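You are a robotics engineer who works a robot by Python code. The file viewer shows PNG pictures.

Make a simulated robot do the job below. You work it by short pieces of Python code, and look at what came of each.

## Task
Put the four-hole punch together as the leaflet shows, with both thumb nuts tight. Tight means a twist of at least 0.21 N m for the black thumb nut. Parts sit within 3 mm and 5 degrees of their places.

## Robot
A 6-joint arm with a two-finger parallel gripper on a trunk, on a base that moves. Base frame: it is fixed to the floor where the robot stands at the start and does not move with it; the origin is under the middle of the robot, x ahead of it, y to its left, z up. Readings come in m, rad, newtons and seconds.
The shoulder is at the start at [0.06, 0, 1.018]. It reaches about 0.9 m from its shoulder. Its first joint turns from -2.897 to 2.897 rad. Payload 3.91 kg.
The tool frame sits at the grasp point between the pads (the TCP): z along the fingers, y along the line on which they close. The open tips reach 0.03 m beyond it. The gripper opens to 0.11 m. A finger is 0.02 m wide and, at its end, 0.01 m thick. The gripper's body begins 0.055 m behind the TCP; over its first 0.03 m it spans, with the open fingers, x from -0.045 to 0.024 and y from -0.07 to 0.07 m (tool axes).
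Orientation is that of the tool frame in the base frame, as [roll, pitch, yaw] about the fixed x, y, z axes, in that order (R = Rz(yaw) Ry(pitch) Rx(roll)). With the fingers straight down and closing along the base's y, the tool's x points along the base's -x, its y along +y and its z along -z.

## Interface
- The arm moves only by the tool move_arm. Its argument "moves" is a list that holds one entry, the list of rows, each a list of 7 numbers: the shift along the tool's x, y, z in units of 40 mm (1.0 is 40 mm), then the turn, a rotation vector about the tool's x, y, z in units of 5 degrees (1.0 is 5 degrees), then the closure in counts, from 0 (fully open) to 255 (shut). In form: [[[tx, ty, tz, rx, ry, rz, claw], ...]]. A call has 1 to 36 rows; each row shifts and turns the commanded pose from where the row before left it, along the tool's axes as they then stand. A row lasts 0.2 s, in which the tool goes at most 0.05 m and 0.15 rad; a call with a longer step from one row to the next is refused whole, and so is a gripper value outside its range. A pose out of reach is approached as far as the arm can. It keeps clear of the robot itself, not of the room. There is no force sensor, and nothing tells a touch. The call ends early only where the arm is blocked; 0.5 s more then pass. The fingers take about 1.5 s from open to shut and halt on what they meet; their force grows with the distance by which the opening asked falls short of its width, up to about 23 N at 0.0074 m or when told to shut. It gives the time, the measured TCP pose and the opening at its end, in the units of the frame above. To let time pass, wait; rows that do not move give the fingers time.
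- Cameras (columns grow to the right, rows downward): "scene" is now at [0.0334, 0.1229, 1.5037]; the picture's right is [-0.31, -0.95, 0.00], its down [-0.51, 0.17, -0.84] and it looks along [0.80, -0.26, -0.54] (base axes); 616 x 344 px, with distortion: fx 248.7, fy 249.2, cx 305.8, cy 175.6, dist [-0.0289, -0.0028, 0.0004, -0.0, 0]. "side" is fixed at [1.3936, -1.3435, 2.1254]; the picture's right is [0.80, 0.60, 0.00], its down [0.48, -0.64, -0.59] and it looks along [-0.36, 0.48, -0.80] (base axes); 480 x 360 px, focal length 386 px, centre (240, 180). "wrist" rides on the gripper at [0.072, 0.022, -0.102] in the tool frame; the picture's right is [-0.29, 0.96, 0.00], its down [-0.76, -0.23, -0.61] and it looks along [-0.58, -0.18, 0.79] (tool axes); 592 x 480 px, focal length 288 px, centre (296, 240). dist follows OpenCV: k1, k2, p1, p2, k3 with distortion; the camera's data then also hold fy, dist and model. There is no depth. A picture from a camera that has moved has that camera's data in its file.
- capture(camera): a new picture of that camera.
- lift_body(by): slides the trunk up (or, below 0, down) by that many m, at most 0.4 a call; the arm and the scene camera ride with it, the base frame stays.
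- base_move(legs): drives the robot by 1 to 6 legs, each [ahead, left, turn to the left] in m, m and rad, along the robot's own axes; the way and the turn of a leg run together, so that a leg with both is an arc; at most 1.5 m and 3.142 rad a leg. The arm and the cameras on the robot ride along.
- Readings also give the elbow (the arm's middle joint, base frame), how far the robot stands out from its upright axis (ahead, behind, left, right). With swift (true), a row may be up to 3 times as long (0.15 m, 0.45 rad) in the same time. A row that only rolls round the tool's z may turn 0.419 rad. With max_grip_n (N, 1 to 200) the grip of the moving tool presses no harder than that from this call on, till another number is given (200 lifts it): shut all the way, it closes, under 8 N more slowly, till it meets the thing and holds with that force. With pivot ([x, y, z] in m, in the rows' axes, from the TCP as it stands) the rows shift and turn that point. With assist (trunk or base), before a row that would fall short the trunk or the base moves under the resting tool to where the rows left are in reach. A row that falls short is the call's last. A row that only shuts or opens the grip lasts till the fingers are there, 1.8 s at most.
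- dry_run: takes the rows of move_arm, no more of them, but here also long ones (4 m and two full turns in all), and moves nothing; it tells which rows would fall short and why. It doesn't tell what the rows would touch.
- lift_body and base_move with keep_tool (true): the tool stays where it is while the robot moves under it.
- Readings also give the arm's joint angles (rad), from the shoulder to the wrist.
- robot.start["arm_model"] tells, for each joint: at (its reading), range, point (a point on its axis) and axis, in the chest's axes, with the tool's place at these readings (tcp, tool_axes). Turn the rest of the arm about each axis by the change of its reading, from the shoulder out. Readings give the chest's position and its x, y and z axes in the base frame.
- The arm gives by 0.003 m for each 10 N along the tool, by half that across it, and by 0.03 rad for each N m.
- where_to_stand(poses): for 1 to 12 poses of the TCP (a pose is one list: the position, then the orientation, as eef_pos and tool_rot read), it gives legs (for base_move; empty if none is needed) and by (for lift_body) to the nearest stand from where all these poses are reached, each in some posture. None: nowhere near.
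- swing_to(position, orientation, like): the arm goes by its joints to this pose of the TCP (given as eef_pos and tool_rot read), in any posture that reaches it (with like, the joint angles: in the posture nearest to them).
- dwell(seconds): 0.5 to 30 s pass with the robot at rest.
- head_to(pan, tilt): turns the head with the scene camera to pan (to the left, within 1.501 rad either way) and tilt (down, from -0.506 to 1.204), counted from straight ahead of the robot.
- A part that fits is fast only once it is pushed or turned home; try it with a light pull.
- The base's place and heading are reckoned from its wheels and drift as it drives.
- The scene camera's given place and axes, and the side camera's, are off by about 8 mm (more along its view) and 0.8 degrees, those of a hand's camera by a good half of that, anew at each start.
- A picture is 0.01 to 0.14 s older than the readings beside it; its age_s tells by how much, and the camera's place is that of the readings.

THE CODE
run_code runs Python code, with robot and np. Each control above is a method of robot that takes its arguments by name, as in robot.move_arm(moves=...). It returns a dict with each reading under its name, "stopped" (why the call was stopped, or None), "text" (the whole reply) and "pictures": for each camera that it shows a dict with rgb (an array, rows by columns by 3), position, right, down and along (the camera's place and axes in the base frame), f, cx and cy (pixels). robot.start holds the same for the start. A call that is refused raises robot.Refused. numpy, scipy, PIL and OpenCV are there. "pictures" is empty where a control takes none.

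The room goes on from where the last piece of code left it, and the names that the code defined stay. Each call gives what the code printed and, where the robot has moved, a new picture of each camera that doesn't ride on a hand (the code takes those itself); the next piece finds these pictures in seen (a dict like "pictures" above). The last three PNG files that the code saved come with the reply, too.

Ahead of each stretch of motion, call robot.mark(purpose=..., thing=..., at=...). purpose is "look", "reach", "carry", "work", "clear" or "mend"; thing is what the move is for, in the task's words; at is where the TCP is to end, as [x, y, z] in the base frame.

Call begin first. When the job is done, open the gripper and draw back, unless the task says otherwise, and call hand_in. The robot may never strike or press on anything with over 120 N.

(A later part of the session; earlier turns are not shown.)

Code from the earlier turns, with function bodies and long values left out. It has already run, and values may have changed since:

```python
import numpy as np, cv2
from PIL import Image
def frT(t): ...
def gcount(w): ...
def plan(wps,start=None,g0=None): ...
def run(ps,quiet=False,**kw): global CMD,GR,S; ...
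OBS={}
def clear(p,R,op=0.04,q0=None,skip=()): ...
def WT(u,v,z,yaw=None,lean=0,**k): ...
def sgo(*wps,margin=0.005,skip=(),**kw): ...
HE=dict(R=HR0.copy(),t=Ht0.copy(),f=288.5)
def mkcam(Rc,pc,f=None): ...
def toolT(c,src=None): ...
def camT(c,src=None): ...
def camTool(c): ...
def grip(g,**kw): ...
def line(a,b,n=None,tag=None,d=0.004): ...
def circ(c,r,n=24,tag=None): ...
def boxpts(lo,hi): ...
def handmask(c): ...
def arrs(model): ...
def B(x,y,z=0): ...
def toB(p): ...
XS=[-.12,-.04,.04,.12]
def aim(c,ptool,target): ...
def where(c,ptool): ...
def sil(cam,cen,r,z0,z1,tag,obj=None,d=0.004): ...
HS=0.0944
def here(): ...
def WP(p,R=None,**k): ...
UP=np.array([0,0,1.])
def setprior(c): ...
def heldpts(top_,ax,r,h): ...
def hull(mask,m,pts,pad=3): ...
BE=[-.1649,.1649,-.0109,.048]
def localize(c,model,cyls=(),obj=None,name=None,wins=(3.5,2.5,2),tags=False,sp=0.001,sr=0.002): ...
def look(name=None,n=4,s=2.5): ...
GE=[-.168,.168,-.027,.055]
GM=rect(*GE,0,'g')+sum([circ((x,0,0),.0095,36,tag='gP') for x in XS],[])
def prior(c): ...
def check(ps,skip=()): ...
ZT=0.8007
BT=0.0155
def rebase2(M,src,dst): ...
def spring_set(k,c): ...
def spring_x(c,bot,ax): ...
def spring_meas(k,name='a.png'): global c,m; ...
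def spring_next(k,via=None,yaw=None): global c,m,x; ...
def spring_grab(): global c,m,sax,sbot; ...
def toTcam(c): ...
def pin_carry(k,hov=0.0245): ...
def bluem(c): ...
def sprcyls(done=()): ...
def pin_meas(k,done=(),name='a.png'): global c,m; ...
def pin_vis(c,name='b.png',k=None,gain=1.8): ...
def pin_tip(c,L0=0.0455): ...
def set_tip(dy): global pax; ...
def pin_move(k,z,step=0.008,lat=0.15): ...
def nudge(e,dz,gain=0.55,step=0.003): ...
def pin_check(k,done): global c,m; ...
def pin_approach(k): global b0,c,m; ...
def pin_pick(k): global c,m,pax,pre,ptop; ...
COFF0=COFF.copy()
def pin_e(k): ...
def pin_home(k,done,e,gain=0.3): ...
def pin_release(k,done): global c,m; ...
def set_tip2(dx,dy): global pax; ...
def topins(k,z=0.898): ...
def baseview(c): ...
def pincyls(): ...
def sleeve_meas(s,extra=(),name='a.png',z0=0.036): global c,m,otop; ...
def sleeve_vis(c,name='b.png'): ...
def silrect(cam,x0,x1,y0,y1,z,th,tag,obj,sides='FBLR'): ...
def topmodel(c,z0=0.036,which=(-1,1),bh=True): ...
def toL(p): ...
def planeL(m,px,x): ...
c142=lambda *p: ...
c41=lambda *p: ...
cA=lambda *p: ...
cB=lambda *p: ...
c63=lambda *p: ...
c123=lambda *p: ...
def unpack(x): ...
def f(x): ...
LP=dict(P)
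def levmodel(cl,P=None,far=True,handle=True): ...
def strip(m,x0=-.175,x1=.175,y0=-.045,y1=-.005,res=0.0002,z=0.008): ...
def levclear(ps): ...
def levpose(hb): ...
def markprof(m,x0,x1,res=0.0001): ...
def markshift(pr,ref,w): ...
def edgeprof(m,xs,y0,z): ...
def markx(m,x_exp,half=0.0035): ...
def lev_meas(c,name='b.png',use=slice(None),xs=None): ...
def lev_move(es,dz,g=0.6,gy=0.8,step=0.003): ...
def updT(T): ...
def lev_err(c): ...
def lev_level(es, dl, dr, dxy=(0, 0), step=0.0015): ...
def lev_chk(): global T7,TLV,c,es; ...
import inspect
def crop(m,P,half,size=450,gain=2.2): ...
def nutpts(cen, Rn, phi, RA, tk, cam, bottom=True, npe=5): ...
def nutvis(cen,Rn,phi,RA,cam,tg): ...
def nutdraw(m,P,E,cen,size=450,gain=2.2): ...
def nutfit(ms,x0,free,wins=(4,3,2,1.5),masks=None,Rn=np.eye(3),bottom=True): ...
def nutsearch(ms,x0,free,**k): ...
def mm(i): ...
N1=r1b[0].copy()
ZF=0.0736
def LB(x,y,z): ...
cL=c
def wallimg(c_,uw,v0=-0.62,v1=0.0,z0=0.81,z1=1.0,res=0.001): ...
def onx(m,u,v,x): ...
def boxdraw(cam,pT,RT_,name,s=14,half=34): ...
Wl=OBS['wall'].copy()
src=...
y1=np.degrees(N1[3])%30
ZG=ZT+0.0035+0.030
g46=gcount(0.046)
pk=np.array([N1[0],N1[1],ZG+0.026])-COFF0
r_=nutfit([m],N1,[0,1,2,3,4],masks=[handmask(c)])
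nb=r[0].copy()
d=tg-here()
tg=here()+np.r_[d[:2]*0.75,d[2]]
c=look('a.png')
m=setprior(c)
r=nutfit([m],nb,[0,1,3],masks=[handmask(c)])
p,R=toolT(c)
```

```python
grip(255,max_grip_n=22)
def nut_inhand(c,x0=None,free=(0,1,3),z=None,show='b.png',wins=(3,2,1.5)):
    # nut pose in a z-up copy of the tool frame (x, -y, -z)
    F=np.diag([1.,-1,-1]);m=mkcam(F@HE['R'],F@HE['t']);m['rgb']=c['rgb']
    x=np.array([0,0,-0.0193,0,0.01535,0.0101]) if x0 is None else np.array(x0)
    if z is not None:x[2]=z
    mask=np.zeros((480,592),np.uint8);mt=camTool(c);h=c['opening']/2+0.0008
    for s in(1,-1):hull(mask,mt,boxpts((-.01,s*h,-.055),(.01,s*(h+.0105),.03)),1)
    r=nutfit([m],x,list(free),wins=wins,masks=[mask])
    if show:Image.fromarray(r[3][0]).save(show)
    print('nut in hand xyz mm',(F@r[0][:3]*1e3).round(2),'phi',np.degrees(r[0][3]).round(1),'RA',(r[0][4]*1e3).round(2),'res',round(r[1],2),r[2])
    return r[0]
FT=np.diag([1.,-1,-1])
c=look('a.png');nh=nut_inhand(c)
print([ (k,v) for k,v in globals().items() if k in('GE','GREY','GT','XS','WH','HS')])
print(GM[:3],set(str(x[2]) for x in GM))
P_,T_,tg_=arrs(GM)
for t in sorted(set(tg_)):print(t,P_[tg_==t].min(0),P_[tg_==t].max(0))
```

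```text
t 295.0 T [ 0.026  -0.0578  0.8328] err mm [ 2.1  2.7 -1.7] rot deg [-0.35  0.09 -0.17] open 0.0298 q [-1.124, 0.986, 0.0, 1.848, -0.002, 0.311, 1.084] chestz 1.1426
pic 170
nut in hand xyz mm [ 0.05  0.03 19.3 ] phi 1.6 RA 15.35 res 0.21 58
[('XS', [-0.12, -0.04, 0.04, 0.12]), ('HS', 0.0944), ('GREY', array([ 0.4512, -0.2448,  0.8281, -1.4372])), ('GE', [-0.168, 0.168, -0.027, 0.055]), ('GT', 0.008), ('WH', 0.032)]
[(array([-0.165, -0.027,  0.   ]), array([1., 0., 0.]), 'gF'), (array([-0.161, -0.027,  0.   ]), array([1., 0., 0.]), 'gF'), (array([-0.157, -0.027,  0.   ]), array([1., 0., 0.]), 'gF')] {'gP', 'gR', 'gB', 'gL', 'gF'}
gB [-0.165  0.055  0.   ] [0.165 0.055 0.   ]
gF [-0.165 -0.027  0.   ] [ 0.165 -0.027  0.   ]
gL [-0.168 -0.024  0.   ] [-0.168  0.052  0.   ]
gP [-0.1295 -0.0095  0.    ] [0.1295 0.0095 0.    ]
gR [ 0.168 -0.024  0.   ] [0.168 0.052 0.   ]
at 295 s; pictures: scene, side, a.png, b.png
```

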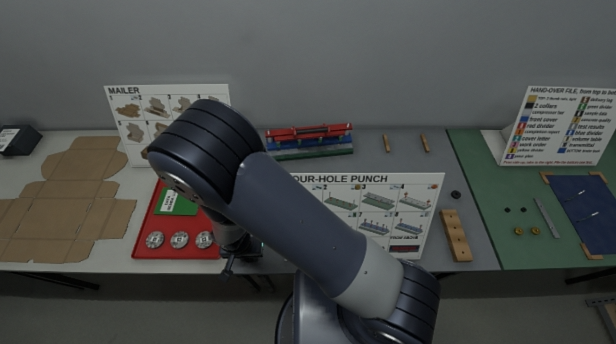

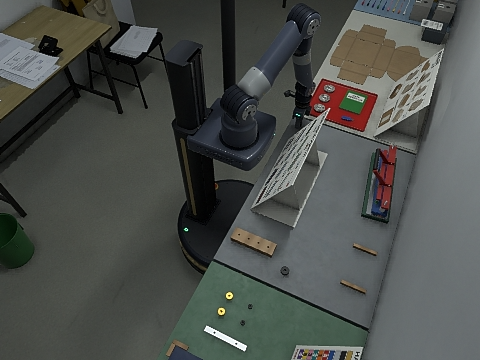

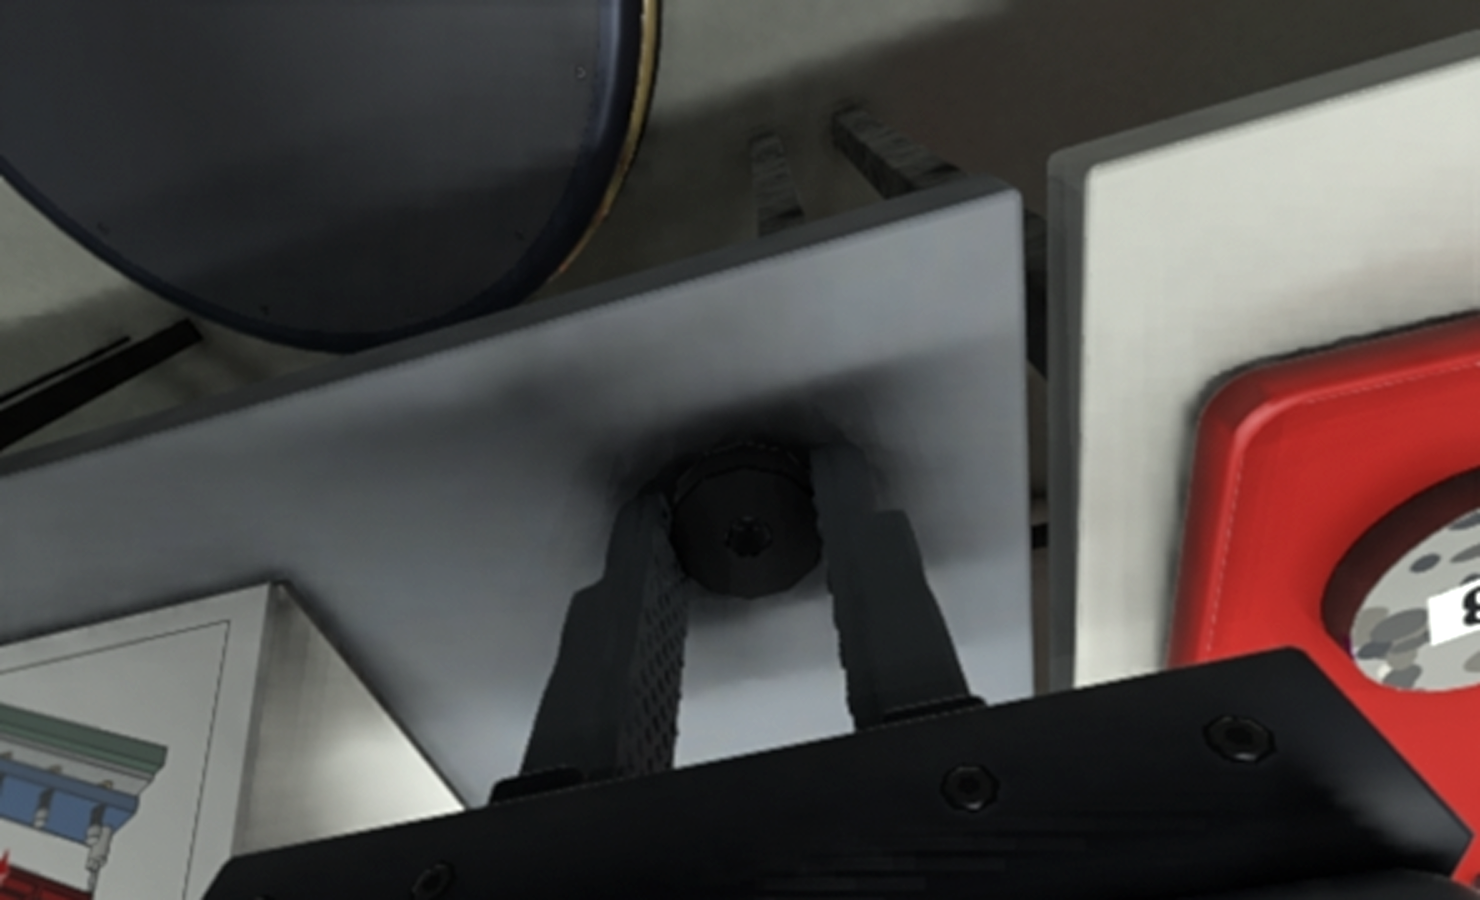

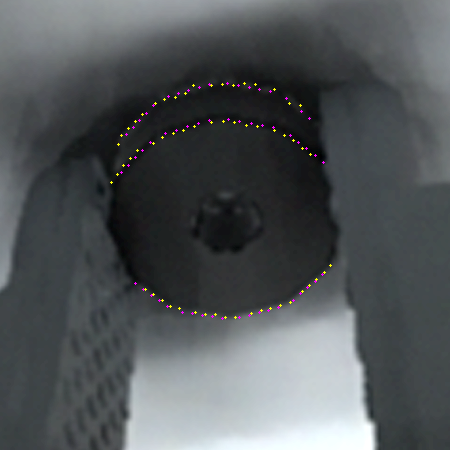

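```python
PM=dict(lx=0.,ly=0.025,lz=ZF,pz=LP['pz'],pdy=0.)
def boxes():
    lx,ly,lz=PM['lx'],PM['ly'],PM['lz']
    return {'base':((-.17,-.04,-.018),(.17,.065,0)),'grey':((GE[0],GE[2],0),(GE[1],GE[3],.008)),
      'blue':((BE[0]+.0006,BE[2]+.00035,.032-BT),(BE[1]+.0006,BE[3]+.00035,.032)),
      'frame':((lx-LP['xe'],ly+LP['yf'],lz-LP['th']),(lx+LP['xe'],ly+LP['yb'],lz)),
      'press':((lx-LP['xp'],ly+LP['pf']+PM['pdy'],lz+PM['pz']-.009),(lx+LP['xp'],ly+LP['pb']+PM['pdy'],lz+PM['pz']))}
def raybox(o,P,lo,hi,pad):
    lo=np.array(lo)-pad;hi=np.array(hi)+pad;d=P-o;d=np.where(np.abs(d)<1e-9,1e-9,d)
    t0=(lo-o)/d;t1=(hi-o)/d;a=np.minimum(t0,t1).max(1);b=np.maximum(t0,t1).min(1)
    return (a<b)&(a<1)&(b>0)
def punch(c,nuts=(),studs_=(-1,1),xr=(-1,1)):
    m=camT(c);cb=toB(m['position']);bx=boxes();M=[]
    occ=[]
    for s in(-1,1):
        occ+=[('st',(s*.15-.004,.021,ZF),(s*.15+.004,.029,HS)),('sl',(s*.15-.0107,.0143,.032),(s*.15+.0107,.0357,.064)),('sp',(s*.15-.015,.01,.008),(s*.15+.015,.04,.0165))]
    for x in XS:occ.append(('pin',(x-.009,-.009,.032),(x+.009,.009,.064)))
    for s,z0,z1 in nuts:occ.append(('nut',(s*.15-.016,.009,z0),(s*.15+.016,.041,z1)))
    occ.append(('h',(-.063,.025-.076,ZF+.058),(.063,.025-.055,ZF+.079)))
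    for s in(-1,1):
        for t in np.linspace(0,1,8):
            y=.025-.013-.055*t;z=ZF+.006+.06*t;occ.append(('arm',(s*.059-.005,y-.011,z-.011),(s*.059+.005,y+.011,z+.011)))
        occ.append(('arm',(s*.059-.008,.01,ZF),(s*.059+.008,.041,ZF+.013)))
    for n,(lo,hi) in bx.items():
        E=[]
        for side,a,b,vis in(('F',(lo[0],lo[1]),(hi[0],lo[1]),cb[1]<lo[1]),('B',(lo[0],hi[1]),(hi[0],hi[1]),cb[1]>hi[1]),('L',(lo[0],lo[1]),(lo[0],hi[1]),cb[0]<lo[0]),('R',(hi[0],lo[1]),(hi[0],hi[1]),cb[0]>hi[0])):
            z=lo[2] if vis else hi[2]
            if n=='grey' and vis:
                z=hi[2] if False else lo[2]
            if n=='base' and vis:z=lo[2]+0
            E+=line((*a,z),(*b,z),tag=n[:2]+side+('b' if vis else ''),d=0.004 if side in'FB' else 0.0025)
        P=np.array([e[0] for e in E]);ok=(P[:,0]>=xr[0])&(P[:,0]<=xr[1])
        for n2,(l2,h2) in bx.items():
            if n2!=n and l2[2]>=hi[2]-1e-4:ok&=~raybox(cb,P,l2,(h2[0],h2[1],h2[2]),np.array([.0018,.0018,0]))
            elif n2!=n and {n,n2}=={'frame','press'}:ok&=~raybox(cb,P,l2,h2,np.array([.0012,.0012,0]))
        for n2,l2,h2 in occ:ok&=~raybox(cb,P,l2,h2,np.array([.0015,.0015,0]))
        M+=[e for e,o in zip(E,ok) if o]
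    for s in studs_:
        E=sil(m,(s*.15,.025),.004,ZF-0.002,HS,'S%d'%s,d=0.0015)+circ((s*.15,.025,HS),.0030,16,'St%d'%s)
        P=np.array([e[0] for e in E]);ok=np.ones(len(P),bool)
        for n2,l2,h2 in occ:
            if n2 in('nut','h','arm'):ok&=~raybox(cb,P,l2,h2,0.0005)
        M+=[e for e,o in zip(E,ok) if o]
    return M
setprior(cL);m=localize(cL,punch(cL),name='a.png',tags=True,sp=0.0015)
```

```text
loc 163 n 315 med 0.21 tool [ 0.4122 -0.1636  1.0143] d prior [0.65 0.12 0.55] [ 0.03  0.05 -0.06] sd [0.35 0.36 0.31] act-cmd [ 2.2   1.36 -0.69]
{'S-1a': (15, 0.04), 'S-1b': (15, 0.52), 'St-1': (16, 0.02), 'baFb': (66, -0.06), 'baL': (4, 0.31), 'blFb': (18, -0.22), 'frB': (53, 0.02), 'frFb': (13, -0.2), 'frL': (5, -0.15), 'grFb': (72, 1.34), 'grL': (3, 0.82), 'prB': (15, -0.01), 'prFb': (14, -1.02), 'prL': (6, -0.21)}
at 295 s; pictures: a.png
```

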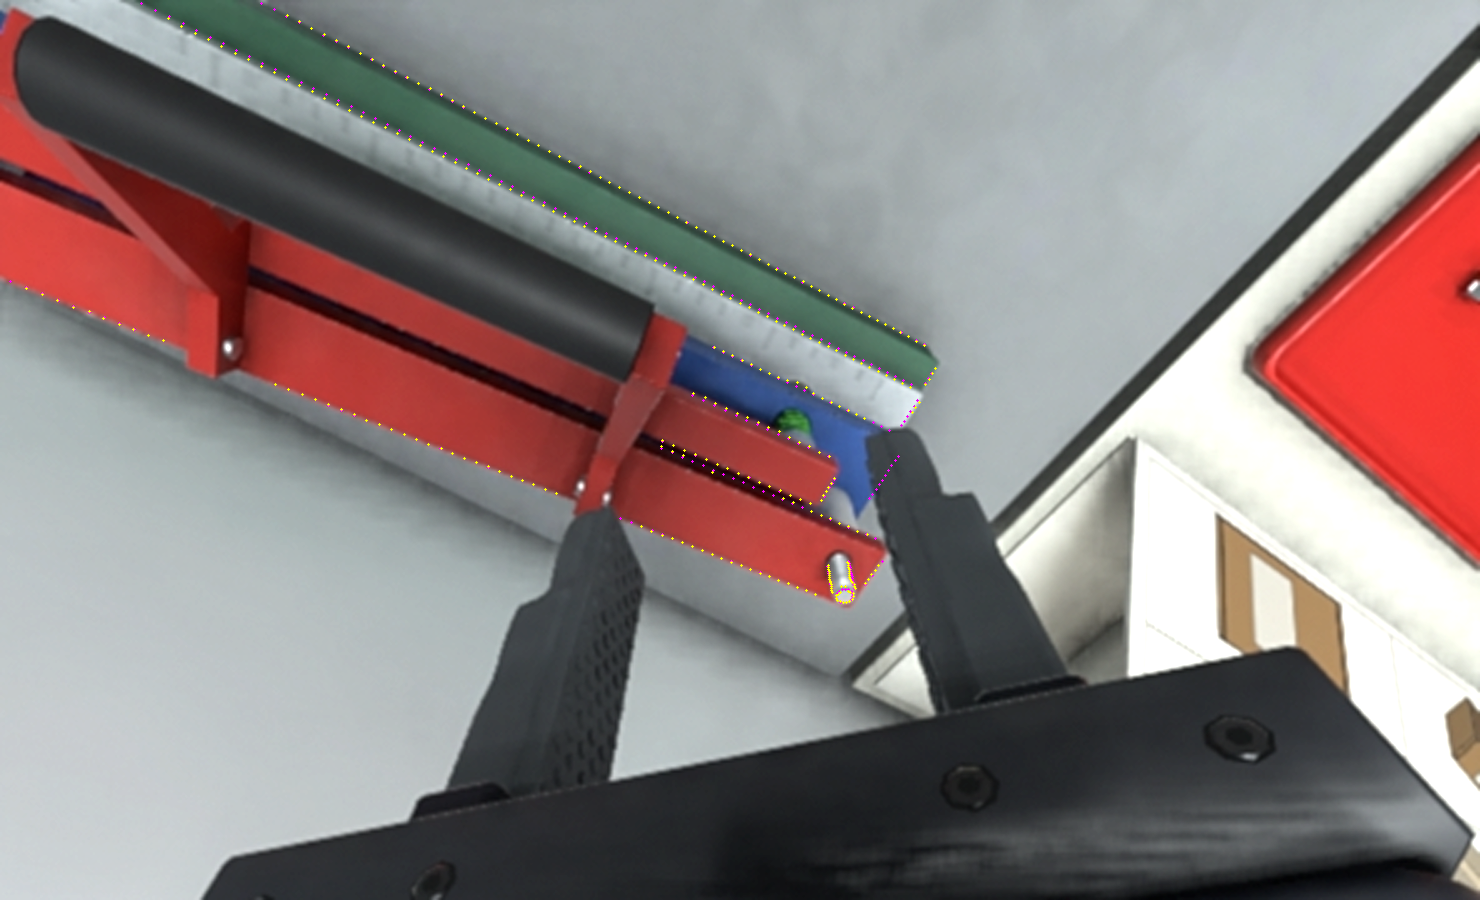

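```python
src=inspect.getsource(punch).replace("z=hi[2] if False else lo[2]","z=hi[2]").replace("M+=[e for e,o in zip(E,ok) if o]\n    for s in studs_","M+=[e for e,o in zip(E,ok) if o and e[2]!='prFb']\n    for s in studs_")
exec(src)
NH=0.014;ntop=FT@nh[:3];COFF=np.array([0.0021,0.0013,-0.0016])
tip=B(-.15,.025,HS);YA=160
tg=tip+(0.018+NH+ntop[2])*UP-COFF
robot.mark(purpose='carry',thing='black thumb nut',at=[float(x) for x in frT(tip+(NH+ntop[2]-0.002)*UP)])
p0=here()
wps=[WT(p0[0]+0.003,p0[1],p0[2]+0.04,y1,r=0.02,step=0.03),WT(0.2,-0.066,0.95,y1+5,r=0.04,step=0.045),WT(0.30,-0.075,0.98,45,r=0.03,step=0.045,rstep=0.145),WT(tg[0]-0.012,tg[1],tg[2]+0.014,YA-8,r=0.01,step=0.04,rstep=0.145),WT(*tg,YA,step=0.012)]
ps=plan(wps);print(check(ps,('stud',)))
```

```text
25 rows; ik 0.0 {'leaf': ('body2', 0.032), 'wall': ('cam', 0.03)} elbow 0.61 J6 0.33 J7 -2.33 1.08
(0.03, np.float64(4.245239343242988e-08))
at 295 s; pictures: none, as the robot has not moved
```

```python
run(ps)
def nut_meas(s,name='a.png',held=True,nuts=(),wins=(3.5,2.5,2),nf=True):
    global c,m,nh,ntop
    c=look()
    if nf:nh=nut_inhand(c,nh);ntop=FT@nh[:3]
    c['held']=heldpts(ntop,np.array([0,0,-1.]),0.0165,0.011);c['ref']=prior(c)
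    m=localize(c,punch(c,nuts=nuts),name=name,tags=True,wins=wins)
    e=toB(where(c,ntop+[0,0,NH]))-[s*.15,.025,HS];print('bore bottom vs stud tip',(e*1e3).round(2),'tilt',np.degrees(toolT(c)[1][:2,2]).round(2));return e
e=nut_meas(-1)
```

```text
t 301.0 T [ 0.4553 -0.0926  0.9655] err mm [ 1.3  1.6 -1.9] rot deg [ 0.05  0.17 -0.34] open 0.0298 q [-0.459, 1.239, 0.0, 0.599, 0.003, 1.304, -2.325] chestz 1.1422
pic 171
nut in hand xyz mm [ 0.43  0.19 19.3 ] phi 0.6 RA 15.35 res 0.17 59
loc 171 n 200 med 0.17 tool [ 0.4558 -0.0922  0.9646] d prior [-0.19  0.6  -1.4 ] [-0.04  0.07 -0.12] sd [0.2  0.25 0.29] act-cmd [ 1.82  1.94 -2.82]
{'S-1a': (2, 0.16), 'S-1b': (1, 0.52), 'baBb': (25, -0.07), 'baL': (3, 0.14), 'blBb': (27, -0.03), 'blL': (4, 0.38), 'frBb': (29, 0.06), 'frF': (24, -0.92), 'frL': (4, -0.39), 'grBb': (27, 1.0), 'grL': (2, 0.74), 'prBb': (23, 0.06), 'prF': (26, 0.0), 'prL': (3, -0.31)}
bore bottom vs stud tip [-0.36 -0.03 16.78] tilt [-0.22  0.07]
at 301 s; pictures: scene, side, b.png, a.png
```

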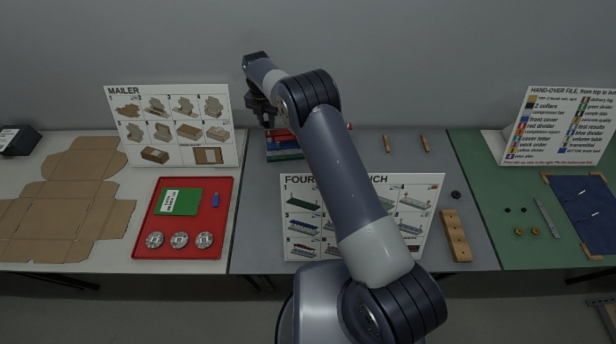

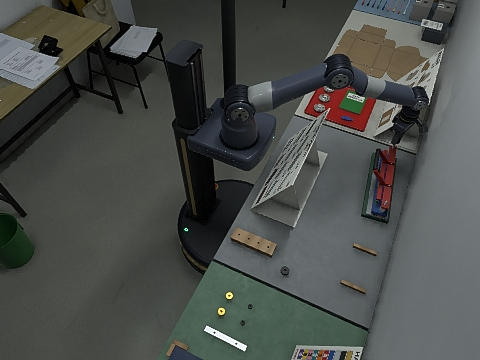

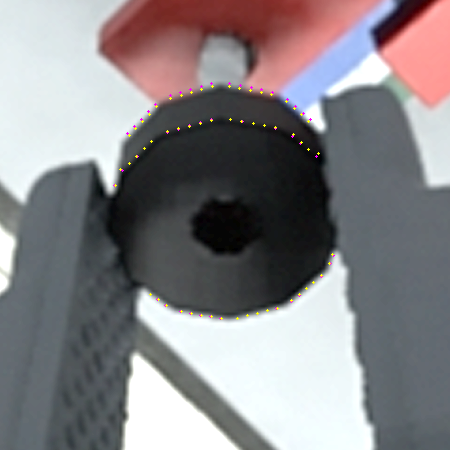

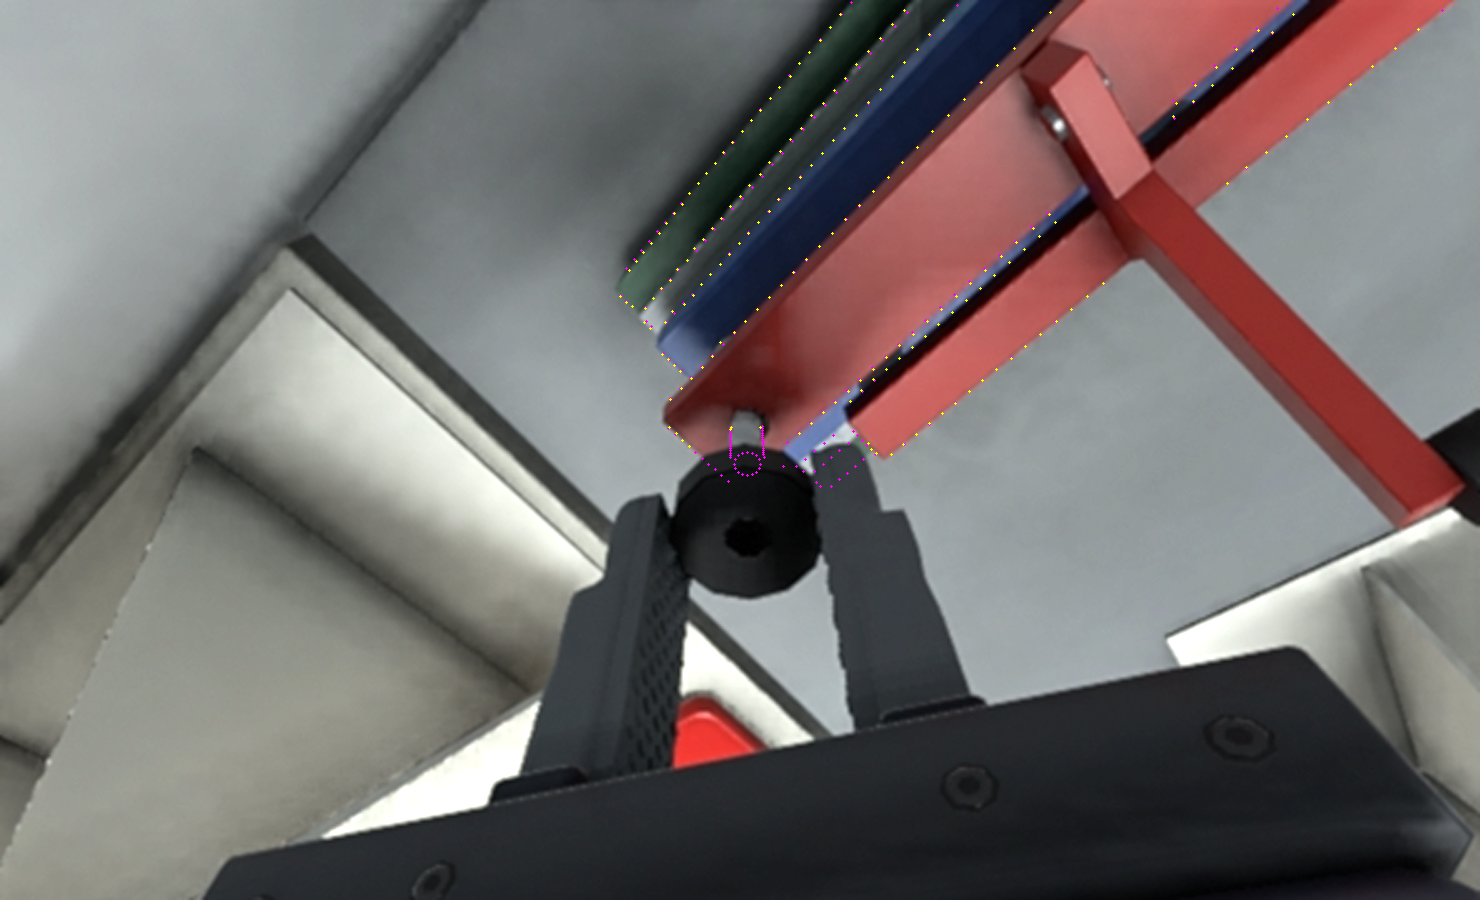

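```python
nudge(e,-(e[2]-0.0015),gain=0.6,step=0.008)
e=nut_meas(-1)
```

```text
nudge [  0.0454  -0.2112 -15.2832]
2 rows; ik 0.0 {'wall': ('cam', 0.03), 'stud': ('f', 0.013)} elbow 0.62 J6 1.27 J7 -2.33 -2.33
t 301.8 T [ 0.456  -0.093   0.9489] err mm [ 2.   1.3 -3.2] rot deg [ 0.05  0.17 -0.34] open 0.0298 q [-0.457, 1.265, 0.0, 0.595, 0.003, 1.283, -2.327] chestz 1.1422
pic 172
nut in hand xyz mm [ 0.51  0.19 19.3 ] phi 0.7 RA 15.35 res 0.15 59
loc 172 n 187 med 0.14 tool [ 0.457  -0.093   0.9492] d prior [ 0.62  0.28 -0.96] [-0.01  0.1  -0.07] sd [0.18 0.28 0.27] act-cmd [ 3.02  1.35 -2.9 ]
{'baBb': (25, -0.07), 'baL': (3, -0.13), 'blBb': (28, 0.02), 'blL': (4, 0.06), 'frBb': (29, -0.03), 'frF': (21, -1.0), 'frL': (2, -1.03), 'grBb': (27, 1.2), 'grL': (2, 0.45), 'prBb': (22, 0.03), 'prF': (24, 0.04)}
bore bottom vs stud tip [0.64 1.15 1.42] tilt [-0.24  0.07]
at 302 s; pictures: scene, side, b.png, a.png
```

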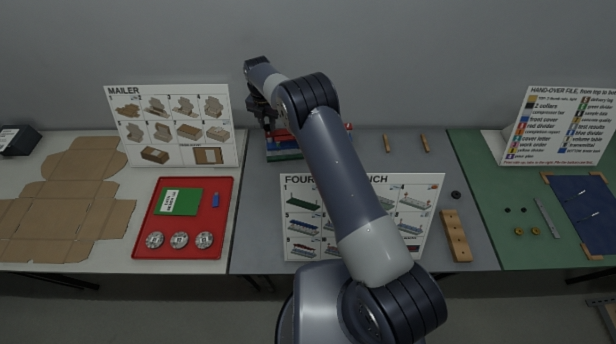

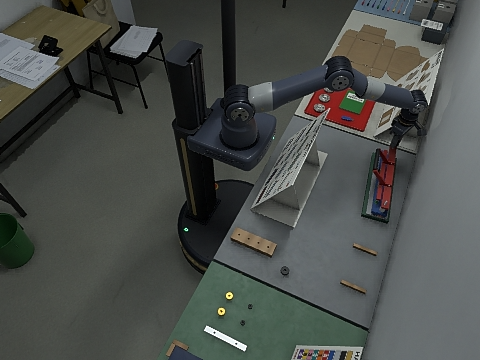

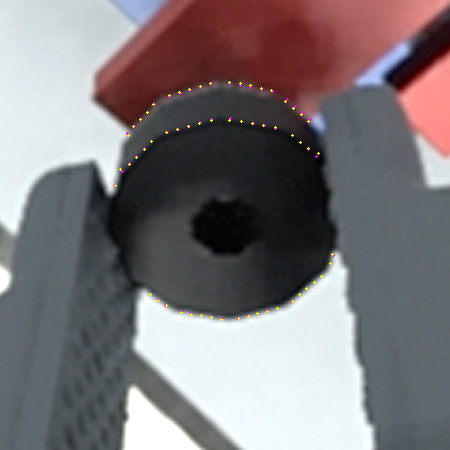

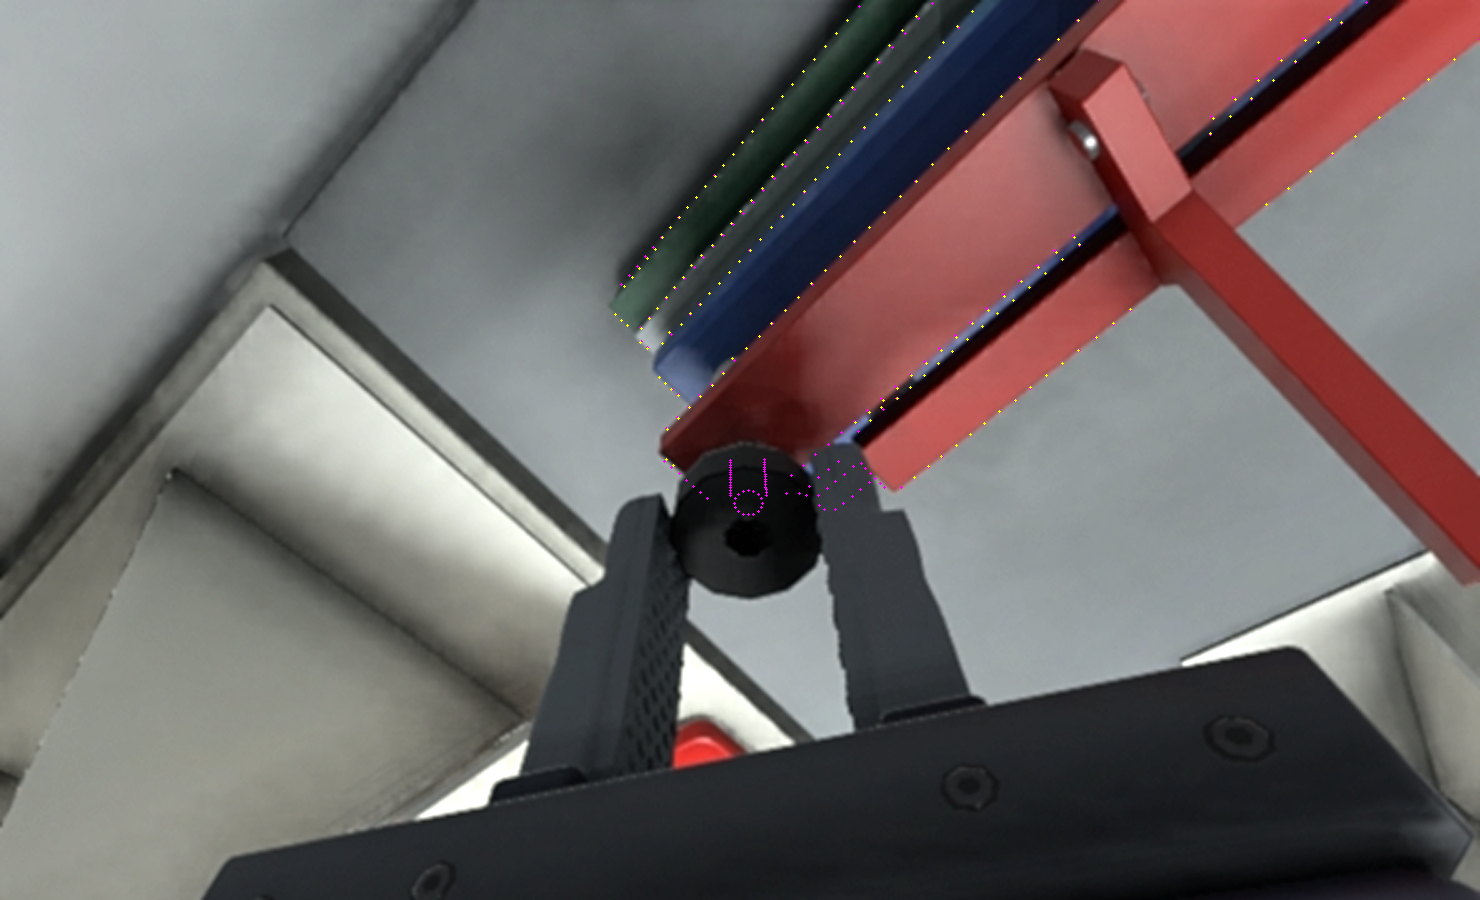

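```python
nudge(e,-0.001,gain=0.65,step=0.003)
e=nut_meas(-1)
```

```text
nudge [-0.7969  0.3118 -1.    ]
1 rows; ik 0.0 {'wall': ('cam', 0.031), 'stud': ('f', 0.012)} elbow 0.62 J6 1.27 J7 -2.33 -2.33
t 302.3 T [ 0.4571 -0.0928  0.9494] err mm [ 3.9  1.2 -1.7] rot deg [ 0.05  0.17 -0.34] open 0.0298 q [-0.457, 1.262, 0.0, 0.602, 0.003, 1.278, -2.325] chestz 1.1422
pic 173
nut in hand xyz mm [ 0.51  0.2  19.3 ] phi 0.7 RA 15.35 res 0.14 59
loc 173 n 187 med 0.16 tool [ 0.4559 -0.093   0.9491] d prior [-0.17  0.02 -0.57] [-0.01  0.11 -0.08] sd [0.18 0.29 0.27] act-cmd [ 2.75  1.01 -1.98]
{'baBb': (25, -0.04), 'baL': (3, -0.2), 'blBb': (27, 0.02), 'blL': (4, 0.11), 'frBb': (29, -0.01), 'frF': (21, -0.95), 'frL': (2, -0.95), 'grBb': (27, 1.16), 'grL': (2, 0.53), 'prBb': (23, 0.06), 'prF': (24, 0.04)}
bore bottom vs stud tip [0.52 0.09 1.34] tilt [-0.25  0.08]
at 302 s; pictures: scene, side, b.png, a.png
```

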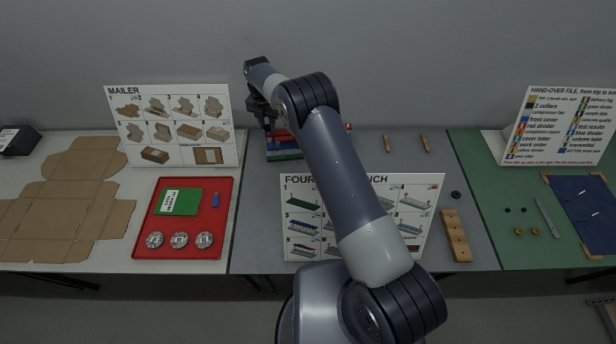

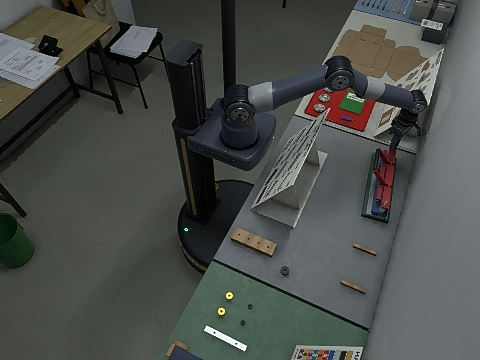

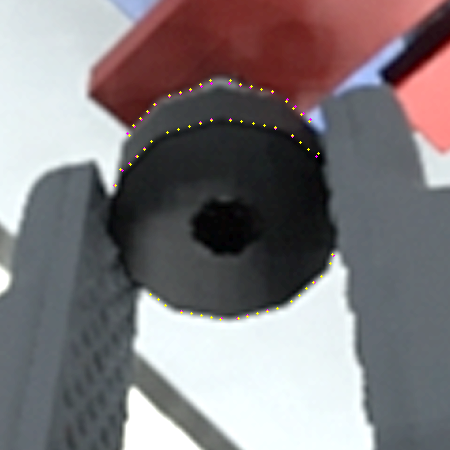

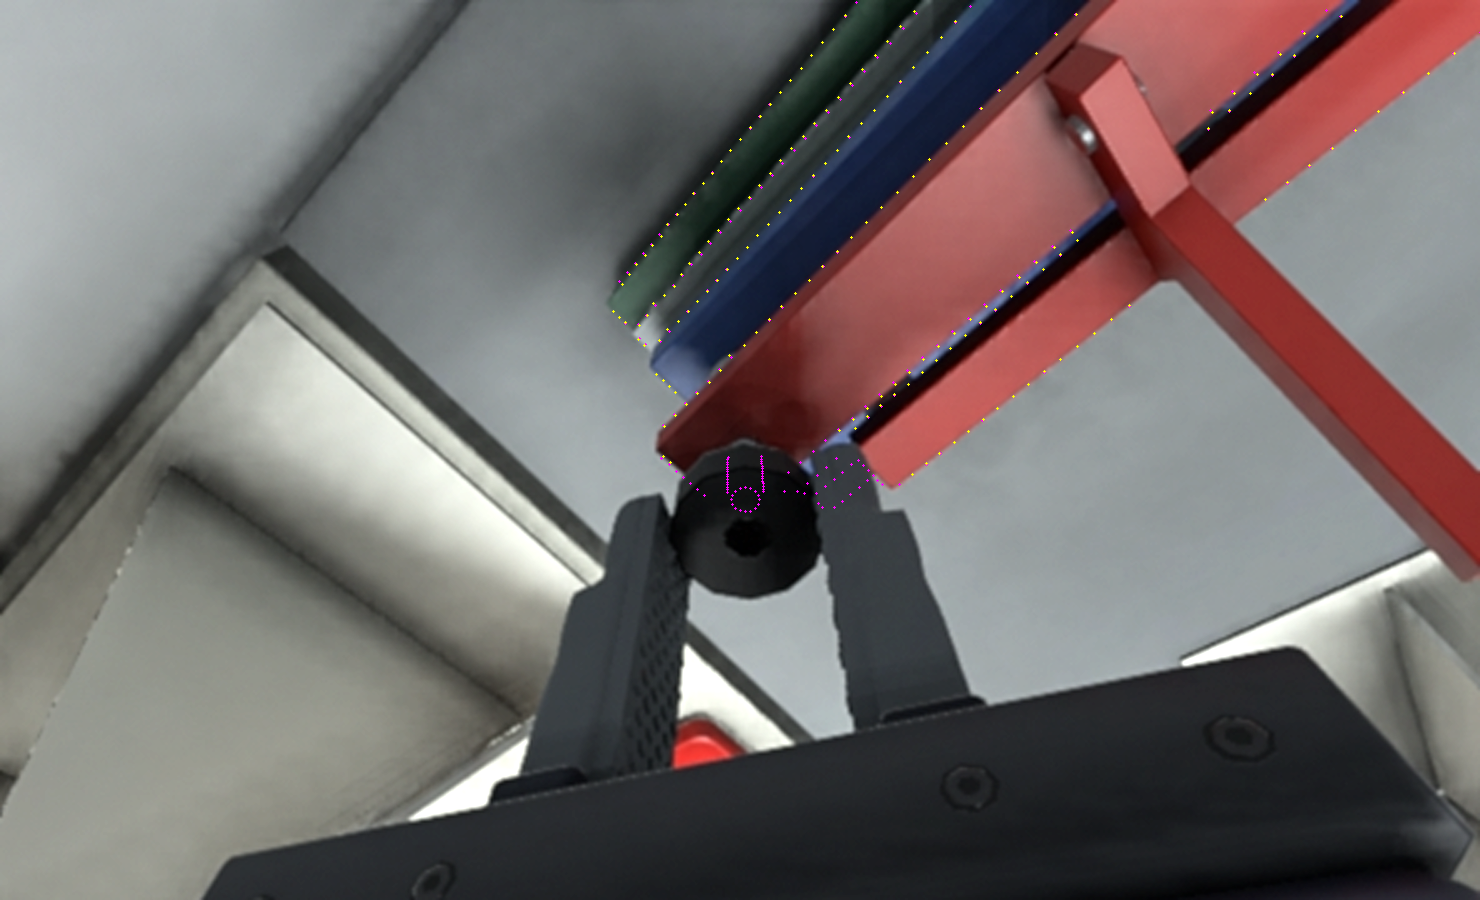

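```python
nudge(e,-0.005,gain=0.5,step=0.002)
e=nut_meas(-1)
```

```text
nudge [-0.0807  0.2535 -5.    ]
4 rows; ik 0.0 {'wall': ('cam', 0.031), 'stud': ('f', 0.01)} elbow 0.62 J6 1.26 J7 -2.33 -2.33
t 303.5 T [ 0.4552 -0.0927  0.9446] err mm [ 2.1  1.1 -1.5] rot deg [ 0.05  0.17 -0.34] open 0.0298 q [-0.459, 1.272, 0.0, 0.597, 0.003, 1.272, -2.325] chestz 1.1422
pic 174
nut in hand xyz mm [ 0.51  0.22 19.3 ] phi 0.2 RA 15.35 res 0.15 59
loc 174 n 183 med 0.13 tool [ 0.4564 -0.0925  0.9434] d prior [ 0.76  0.5  -1.11] [-0.01  0.16 -0.06] sd [0.17 0.28 0.26] act-cmd [ 3.27  1.32 -2.76]
{'baBb': (25, -0.04), 'baL': (3, -0.22), 'blBb': (27, 0.0), 'blL': (4, -0.02), 'frBb': (29, -0.06), 'frF': (20, -0.97), 'frL': (1, -0.86), 'grBb': (27, 1.15), 'grL': (2, 0.68), 'prBb': (22, 0.01), 'prF': (23, 0.07)}
bore bottom vs stud tip [ 0.06  0.57 -4.45] tilt [-0.29  0.05]
at 304 s; pictures: scene, side, b.png, a.png
```

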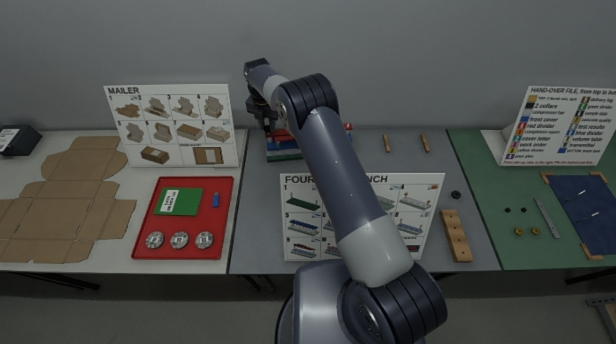

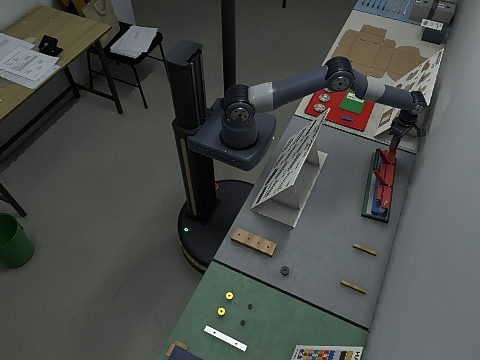

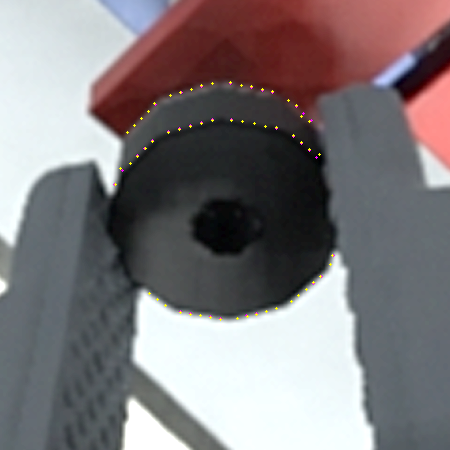

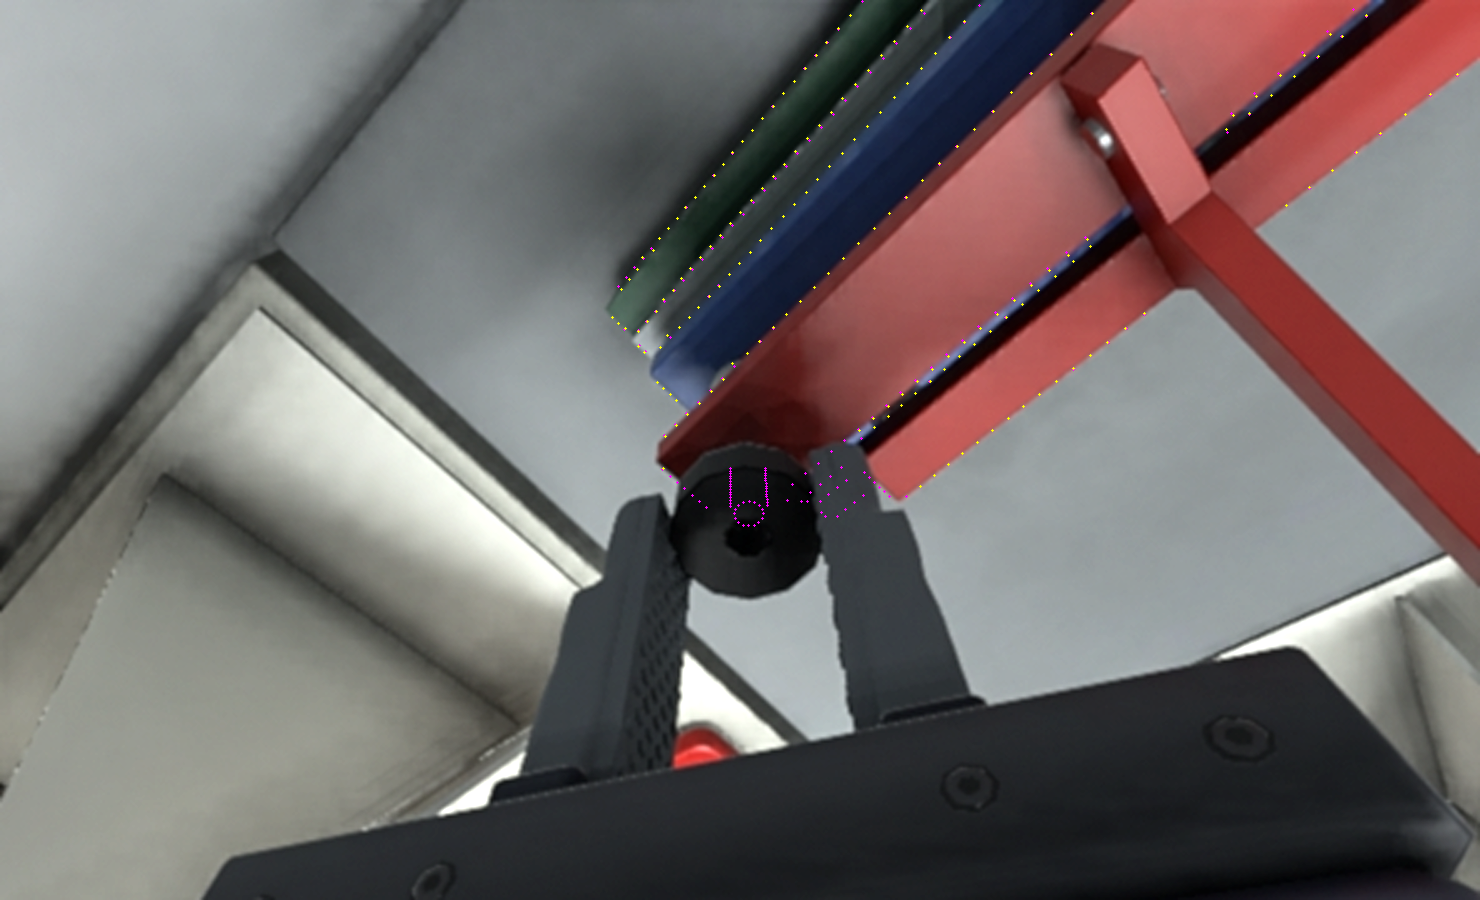

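```python
for k in range(4):
    nudge(e,-0.0035,gain=0.3,step=0.002)
    e=nut_meas(-1);lag=(c['ref'][0]-c['cmd'])[2]
    if lag>-0.0013 or e[2]<-0.017:break
```

```text
nudge [-0.173  -0.0065 -3.5   ]
2 rows; ik 0.0 {'wall': ('cam', 0.031), 'stud': ('f', 0.009)} elbow 0.62 J6 1.25 J7 -2.33 -2.33
t 304.2 T [ 0.4555 -0.0933  0.9405] err mm [ 2.6  0.5 -2.1] rot deg [ 0.05  0.17 -0.34] open 0.0298 q [-0.457, 1.276, 0.0, 0.599, 0.003, 1.269, -2.325] chestz 1.1422
pic 175
nut in hand xyz mm [ 0.52  0.22 19.3 ] phi 0.3 RA 15.35 res 0.15 59
loc 175 n 182 med 0.14 tool [ 0.4565 -0.0926  0.9409] d prior [ 0.95  0.21 -0.22] [-0.01  0.11 -0.04] sd [0.16 0.27 0.26] act-cmd [ 3.59  1.15 -1.76]
{'baBb': (25, -0.04), 'baL': (3, -0.02), 'blBb': (27, 0.08), 'blL': (4, 0.01), 'frBb': (29, -0.05), 'frF': (19, -1.06), 'frL': (1, -0.83), 'grBb': (27, 1.22), 'grL': (2, 0.66), 'prBb': (22, 0.02), 'prF': (23, 0.09)}
bore bottom vs stud tip [ 0.26  0.68 -6.95] tilt [-0.31  0.04]
nudge [-0.2127  0.0494 -3.5   ]
2 rows; ik 0.0 {'wall': ('cam', 0.031), 'stud': ('f', 0.009)} elbow 0.62 J6 1.25 J7 -2.33 -2.33
t 305.2 T [ 0.4559 -0.093   0.9372] err mm [ 3.2  0.7 -1.9] rot deg [-0.16  0.31  0.18] open 0.0298 q [-0.459, 1.281, 0.0, 0.6, 0.002, 1.262, -2.332] chestz 1.1422
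pic 176
nut in hand xyz mm [ 0.52  0.22 19.3 ] phi 0.3 RA 15.35 res 0.13 59
loc 176 n 180 med 0.15 tool [ 0.4559 -0.0922  0.9372] d prior [ 0.52  0.78 -0.41] [ 0.01  0.09 -0.08] sd [0.16 0.27 0.25] act-cmd [ 3.15  1.53 -1.96]
{'baBb': (25, -0.15), 'baL': (3, -0.15), 'blBb': (27, 0.1), 'blL': (4, -0.11), 'frBb': (29, -0.03), 'frF': (19, -1.06), 'grBb': (27, 1.19), 'grL': (2, 0.62), 'prBb': (22, 0.02), 'prF': (22, 0.1)}
bore bottom vs stud tip [ -0.21   0.09 -10.64] tilt [-0.33 -0.04]
nudge [-0.017  -0.0654 -3.5   ]
2 rows; ik 0.0 {'wall': ('cam', 0.031), 'stud': ('f', 0.009)} elbow 0.62 J6 1.24 J7 -2.33 -2.33
t 305.7 T [ 0.4546 -0.092   0.9349] err mm [ 1.9  1.8 -0.7] rot deg [-0.16  0.31  0.18] open 0.0298 q [-0.459, 1.286, 0.0, 0.6, 0.002, 1.257, -2.332] chestz 1.1422
pic 177
nut in hand xyz mm [ 0.52  0.2  19.3 ] phi 0.4 RA 15.35 res 0.13 59
loc 177 n 177 med 0.15 tool [ 0.4559 -0.0922  0.9341] d prior [ 0.68  0.47 -0.31] [ 0.    0.1  -0.07] sd [0.15 0.26 0.24] act-cmd [ 3.17  1.61 -1.48]
{'baBb': (24, -0.11), 'baL': (3, -0.14), 'blBb': (27, 0.08), 'blL': (4, -0.04), 'frBb': (29, -0.06), 'frF': (19, -1.04), 'grBb': (26, 1.2), 'grL': (2, 0.76), 'prBb': (22, 0.04), 'prF': (21, 0.06)}
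bore bottom vs stud tip [ -0.24   0.09 -13.66] tilt [-0.35 -0.04]
nudge [-0.0159 -0.0757 -3.5   ]
2 rows; ik 0.0 {'wall': ('cam', 0.031), 'stud': ('f', 0.009)} elbow 0.62 J6 1.24 J7 -2.33 -2.33
t 306.4 T [ 0.4564 -0.0935  0.9316] err mm [ 3.7  0.4 -0.5] rot deg [-0.18  0.2   0.18] open 0.0288 q [-0.461, 1.29, 0.0, 0.599, 0.002, 1.255, -2.332] chestz 1.1423
pic 178
nut in hand xyz mm [ 1.25  0.26 19.3 ] phi 6.7 RA 15.35 res 0.13 57
loc 178 n 177 med 0.16 tool [ 0.4557 -0.0922  0.9321] d prior [0.18 0.45 0.63] [-0.02  0.12 -0.1 ] sd [0.15 0.26 0.24] act-cmd [ 2.98  1.73 -0.06]
{'baBb': (25, -0.14), 'baL': (3, -0.17), 'blBb': (27, 0.17), 'blL': (4, -0.06), 'frBb': (28, -0.09), 'frF': (19, -1.1), 'grBb': (26, 1.22), 'grL': (2, 0.67), 'prBb': (22, 0.02), 'prF': (21, 0.13)}
bore bottom vs stud tip [  0.11   0.54 -15.74] tilt [-0.29 -0.09]
at 306 s; pictures: scene, side, b.png, a.png
```

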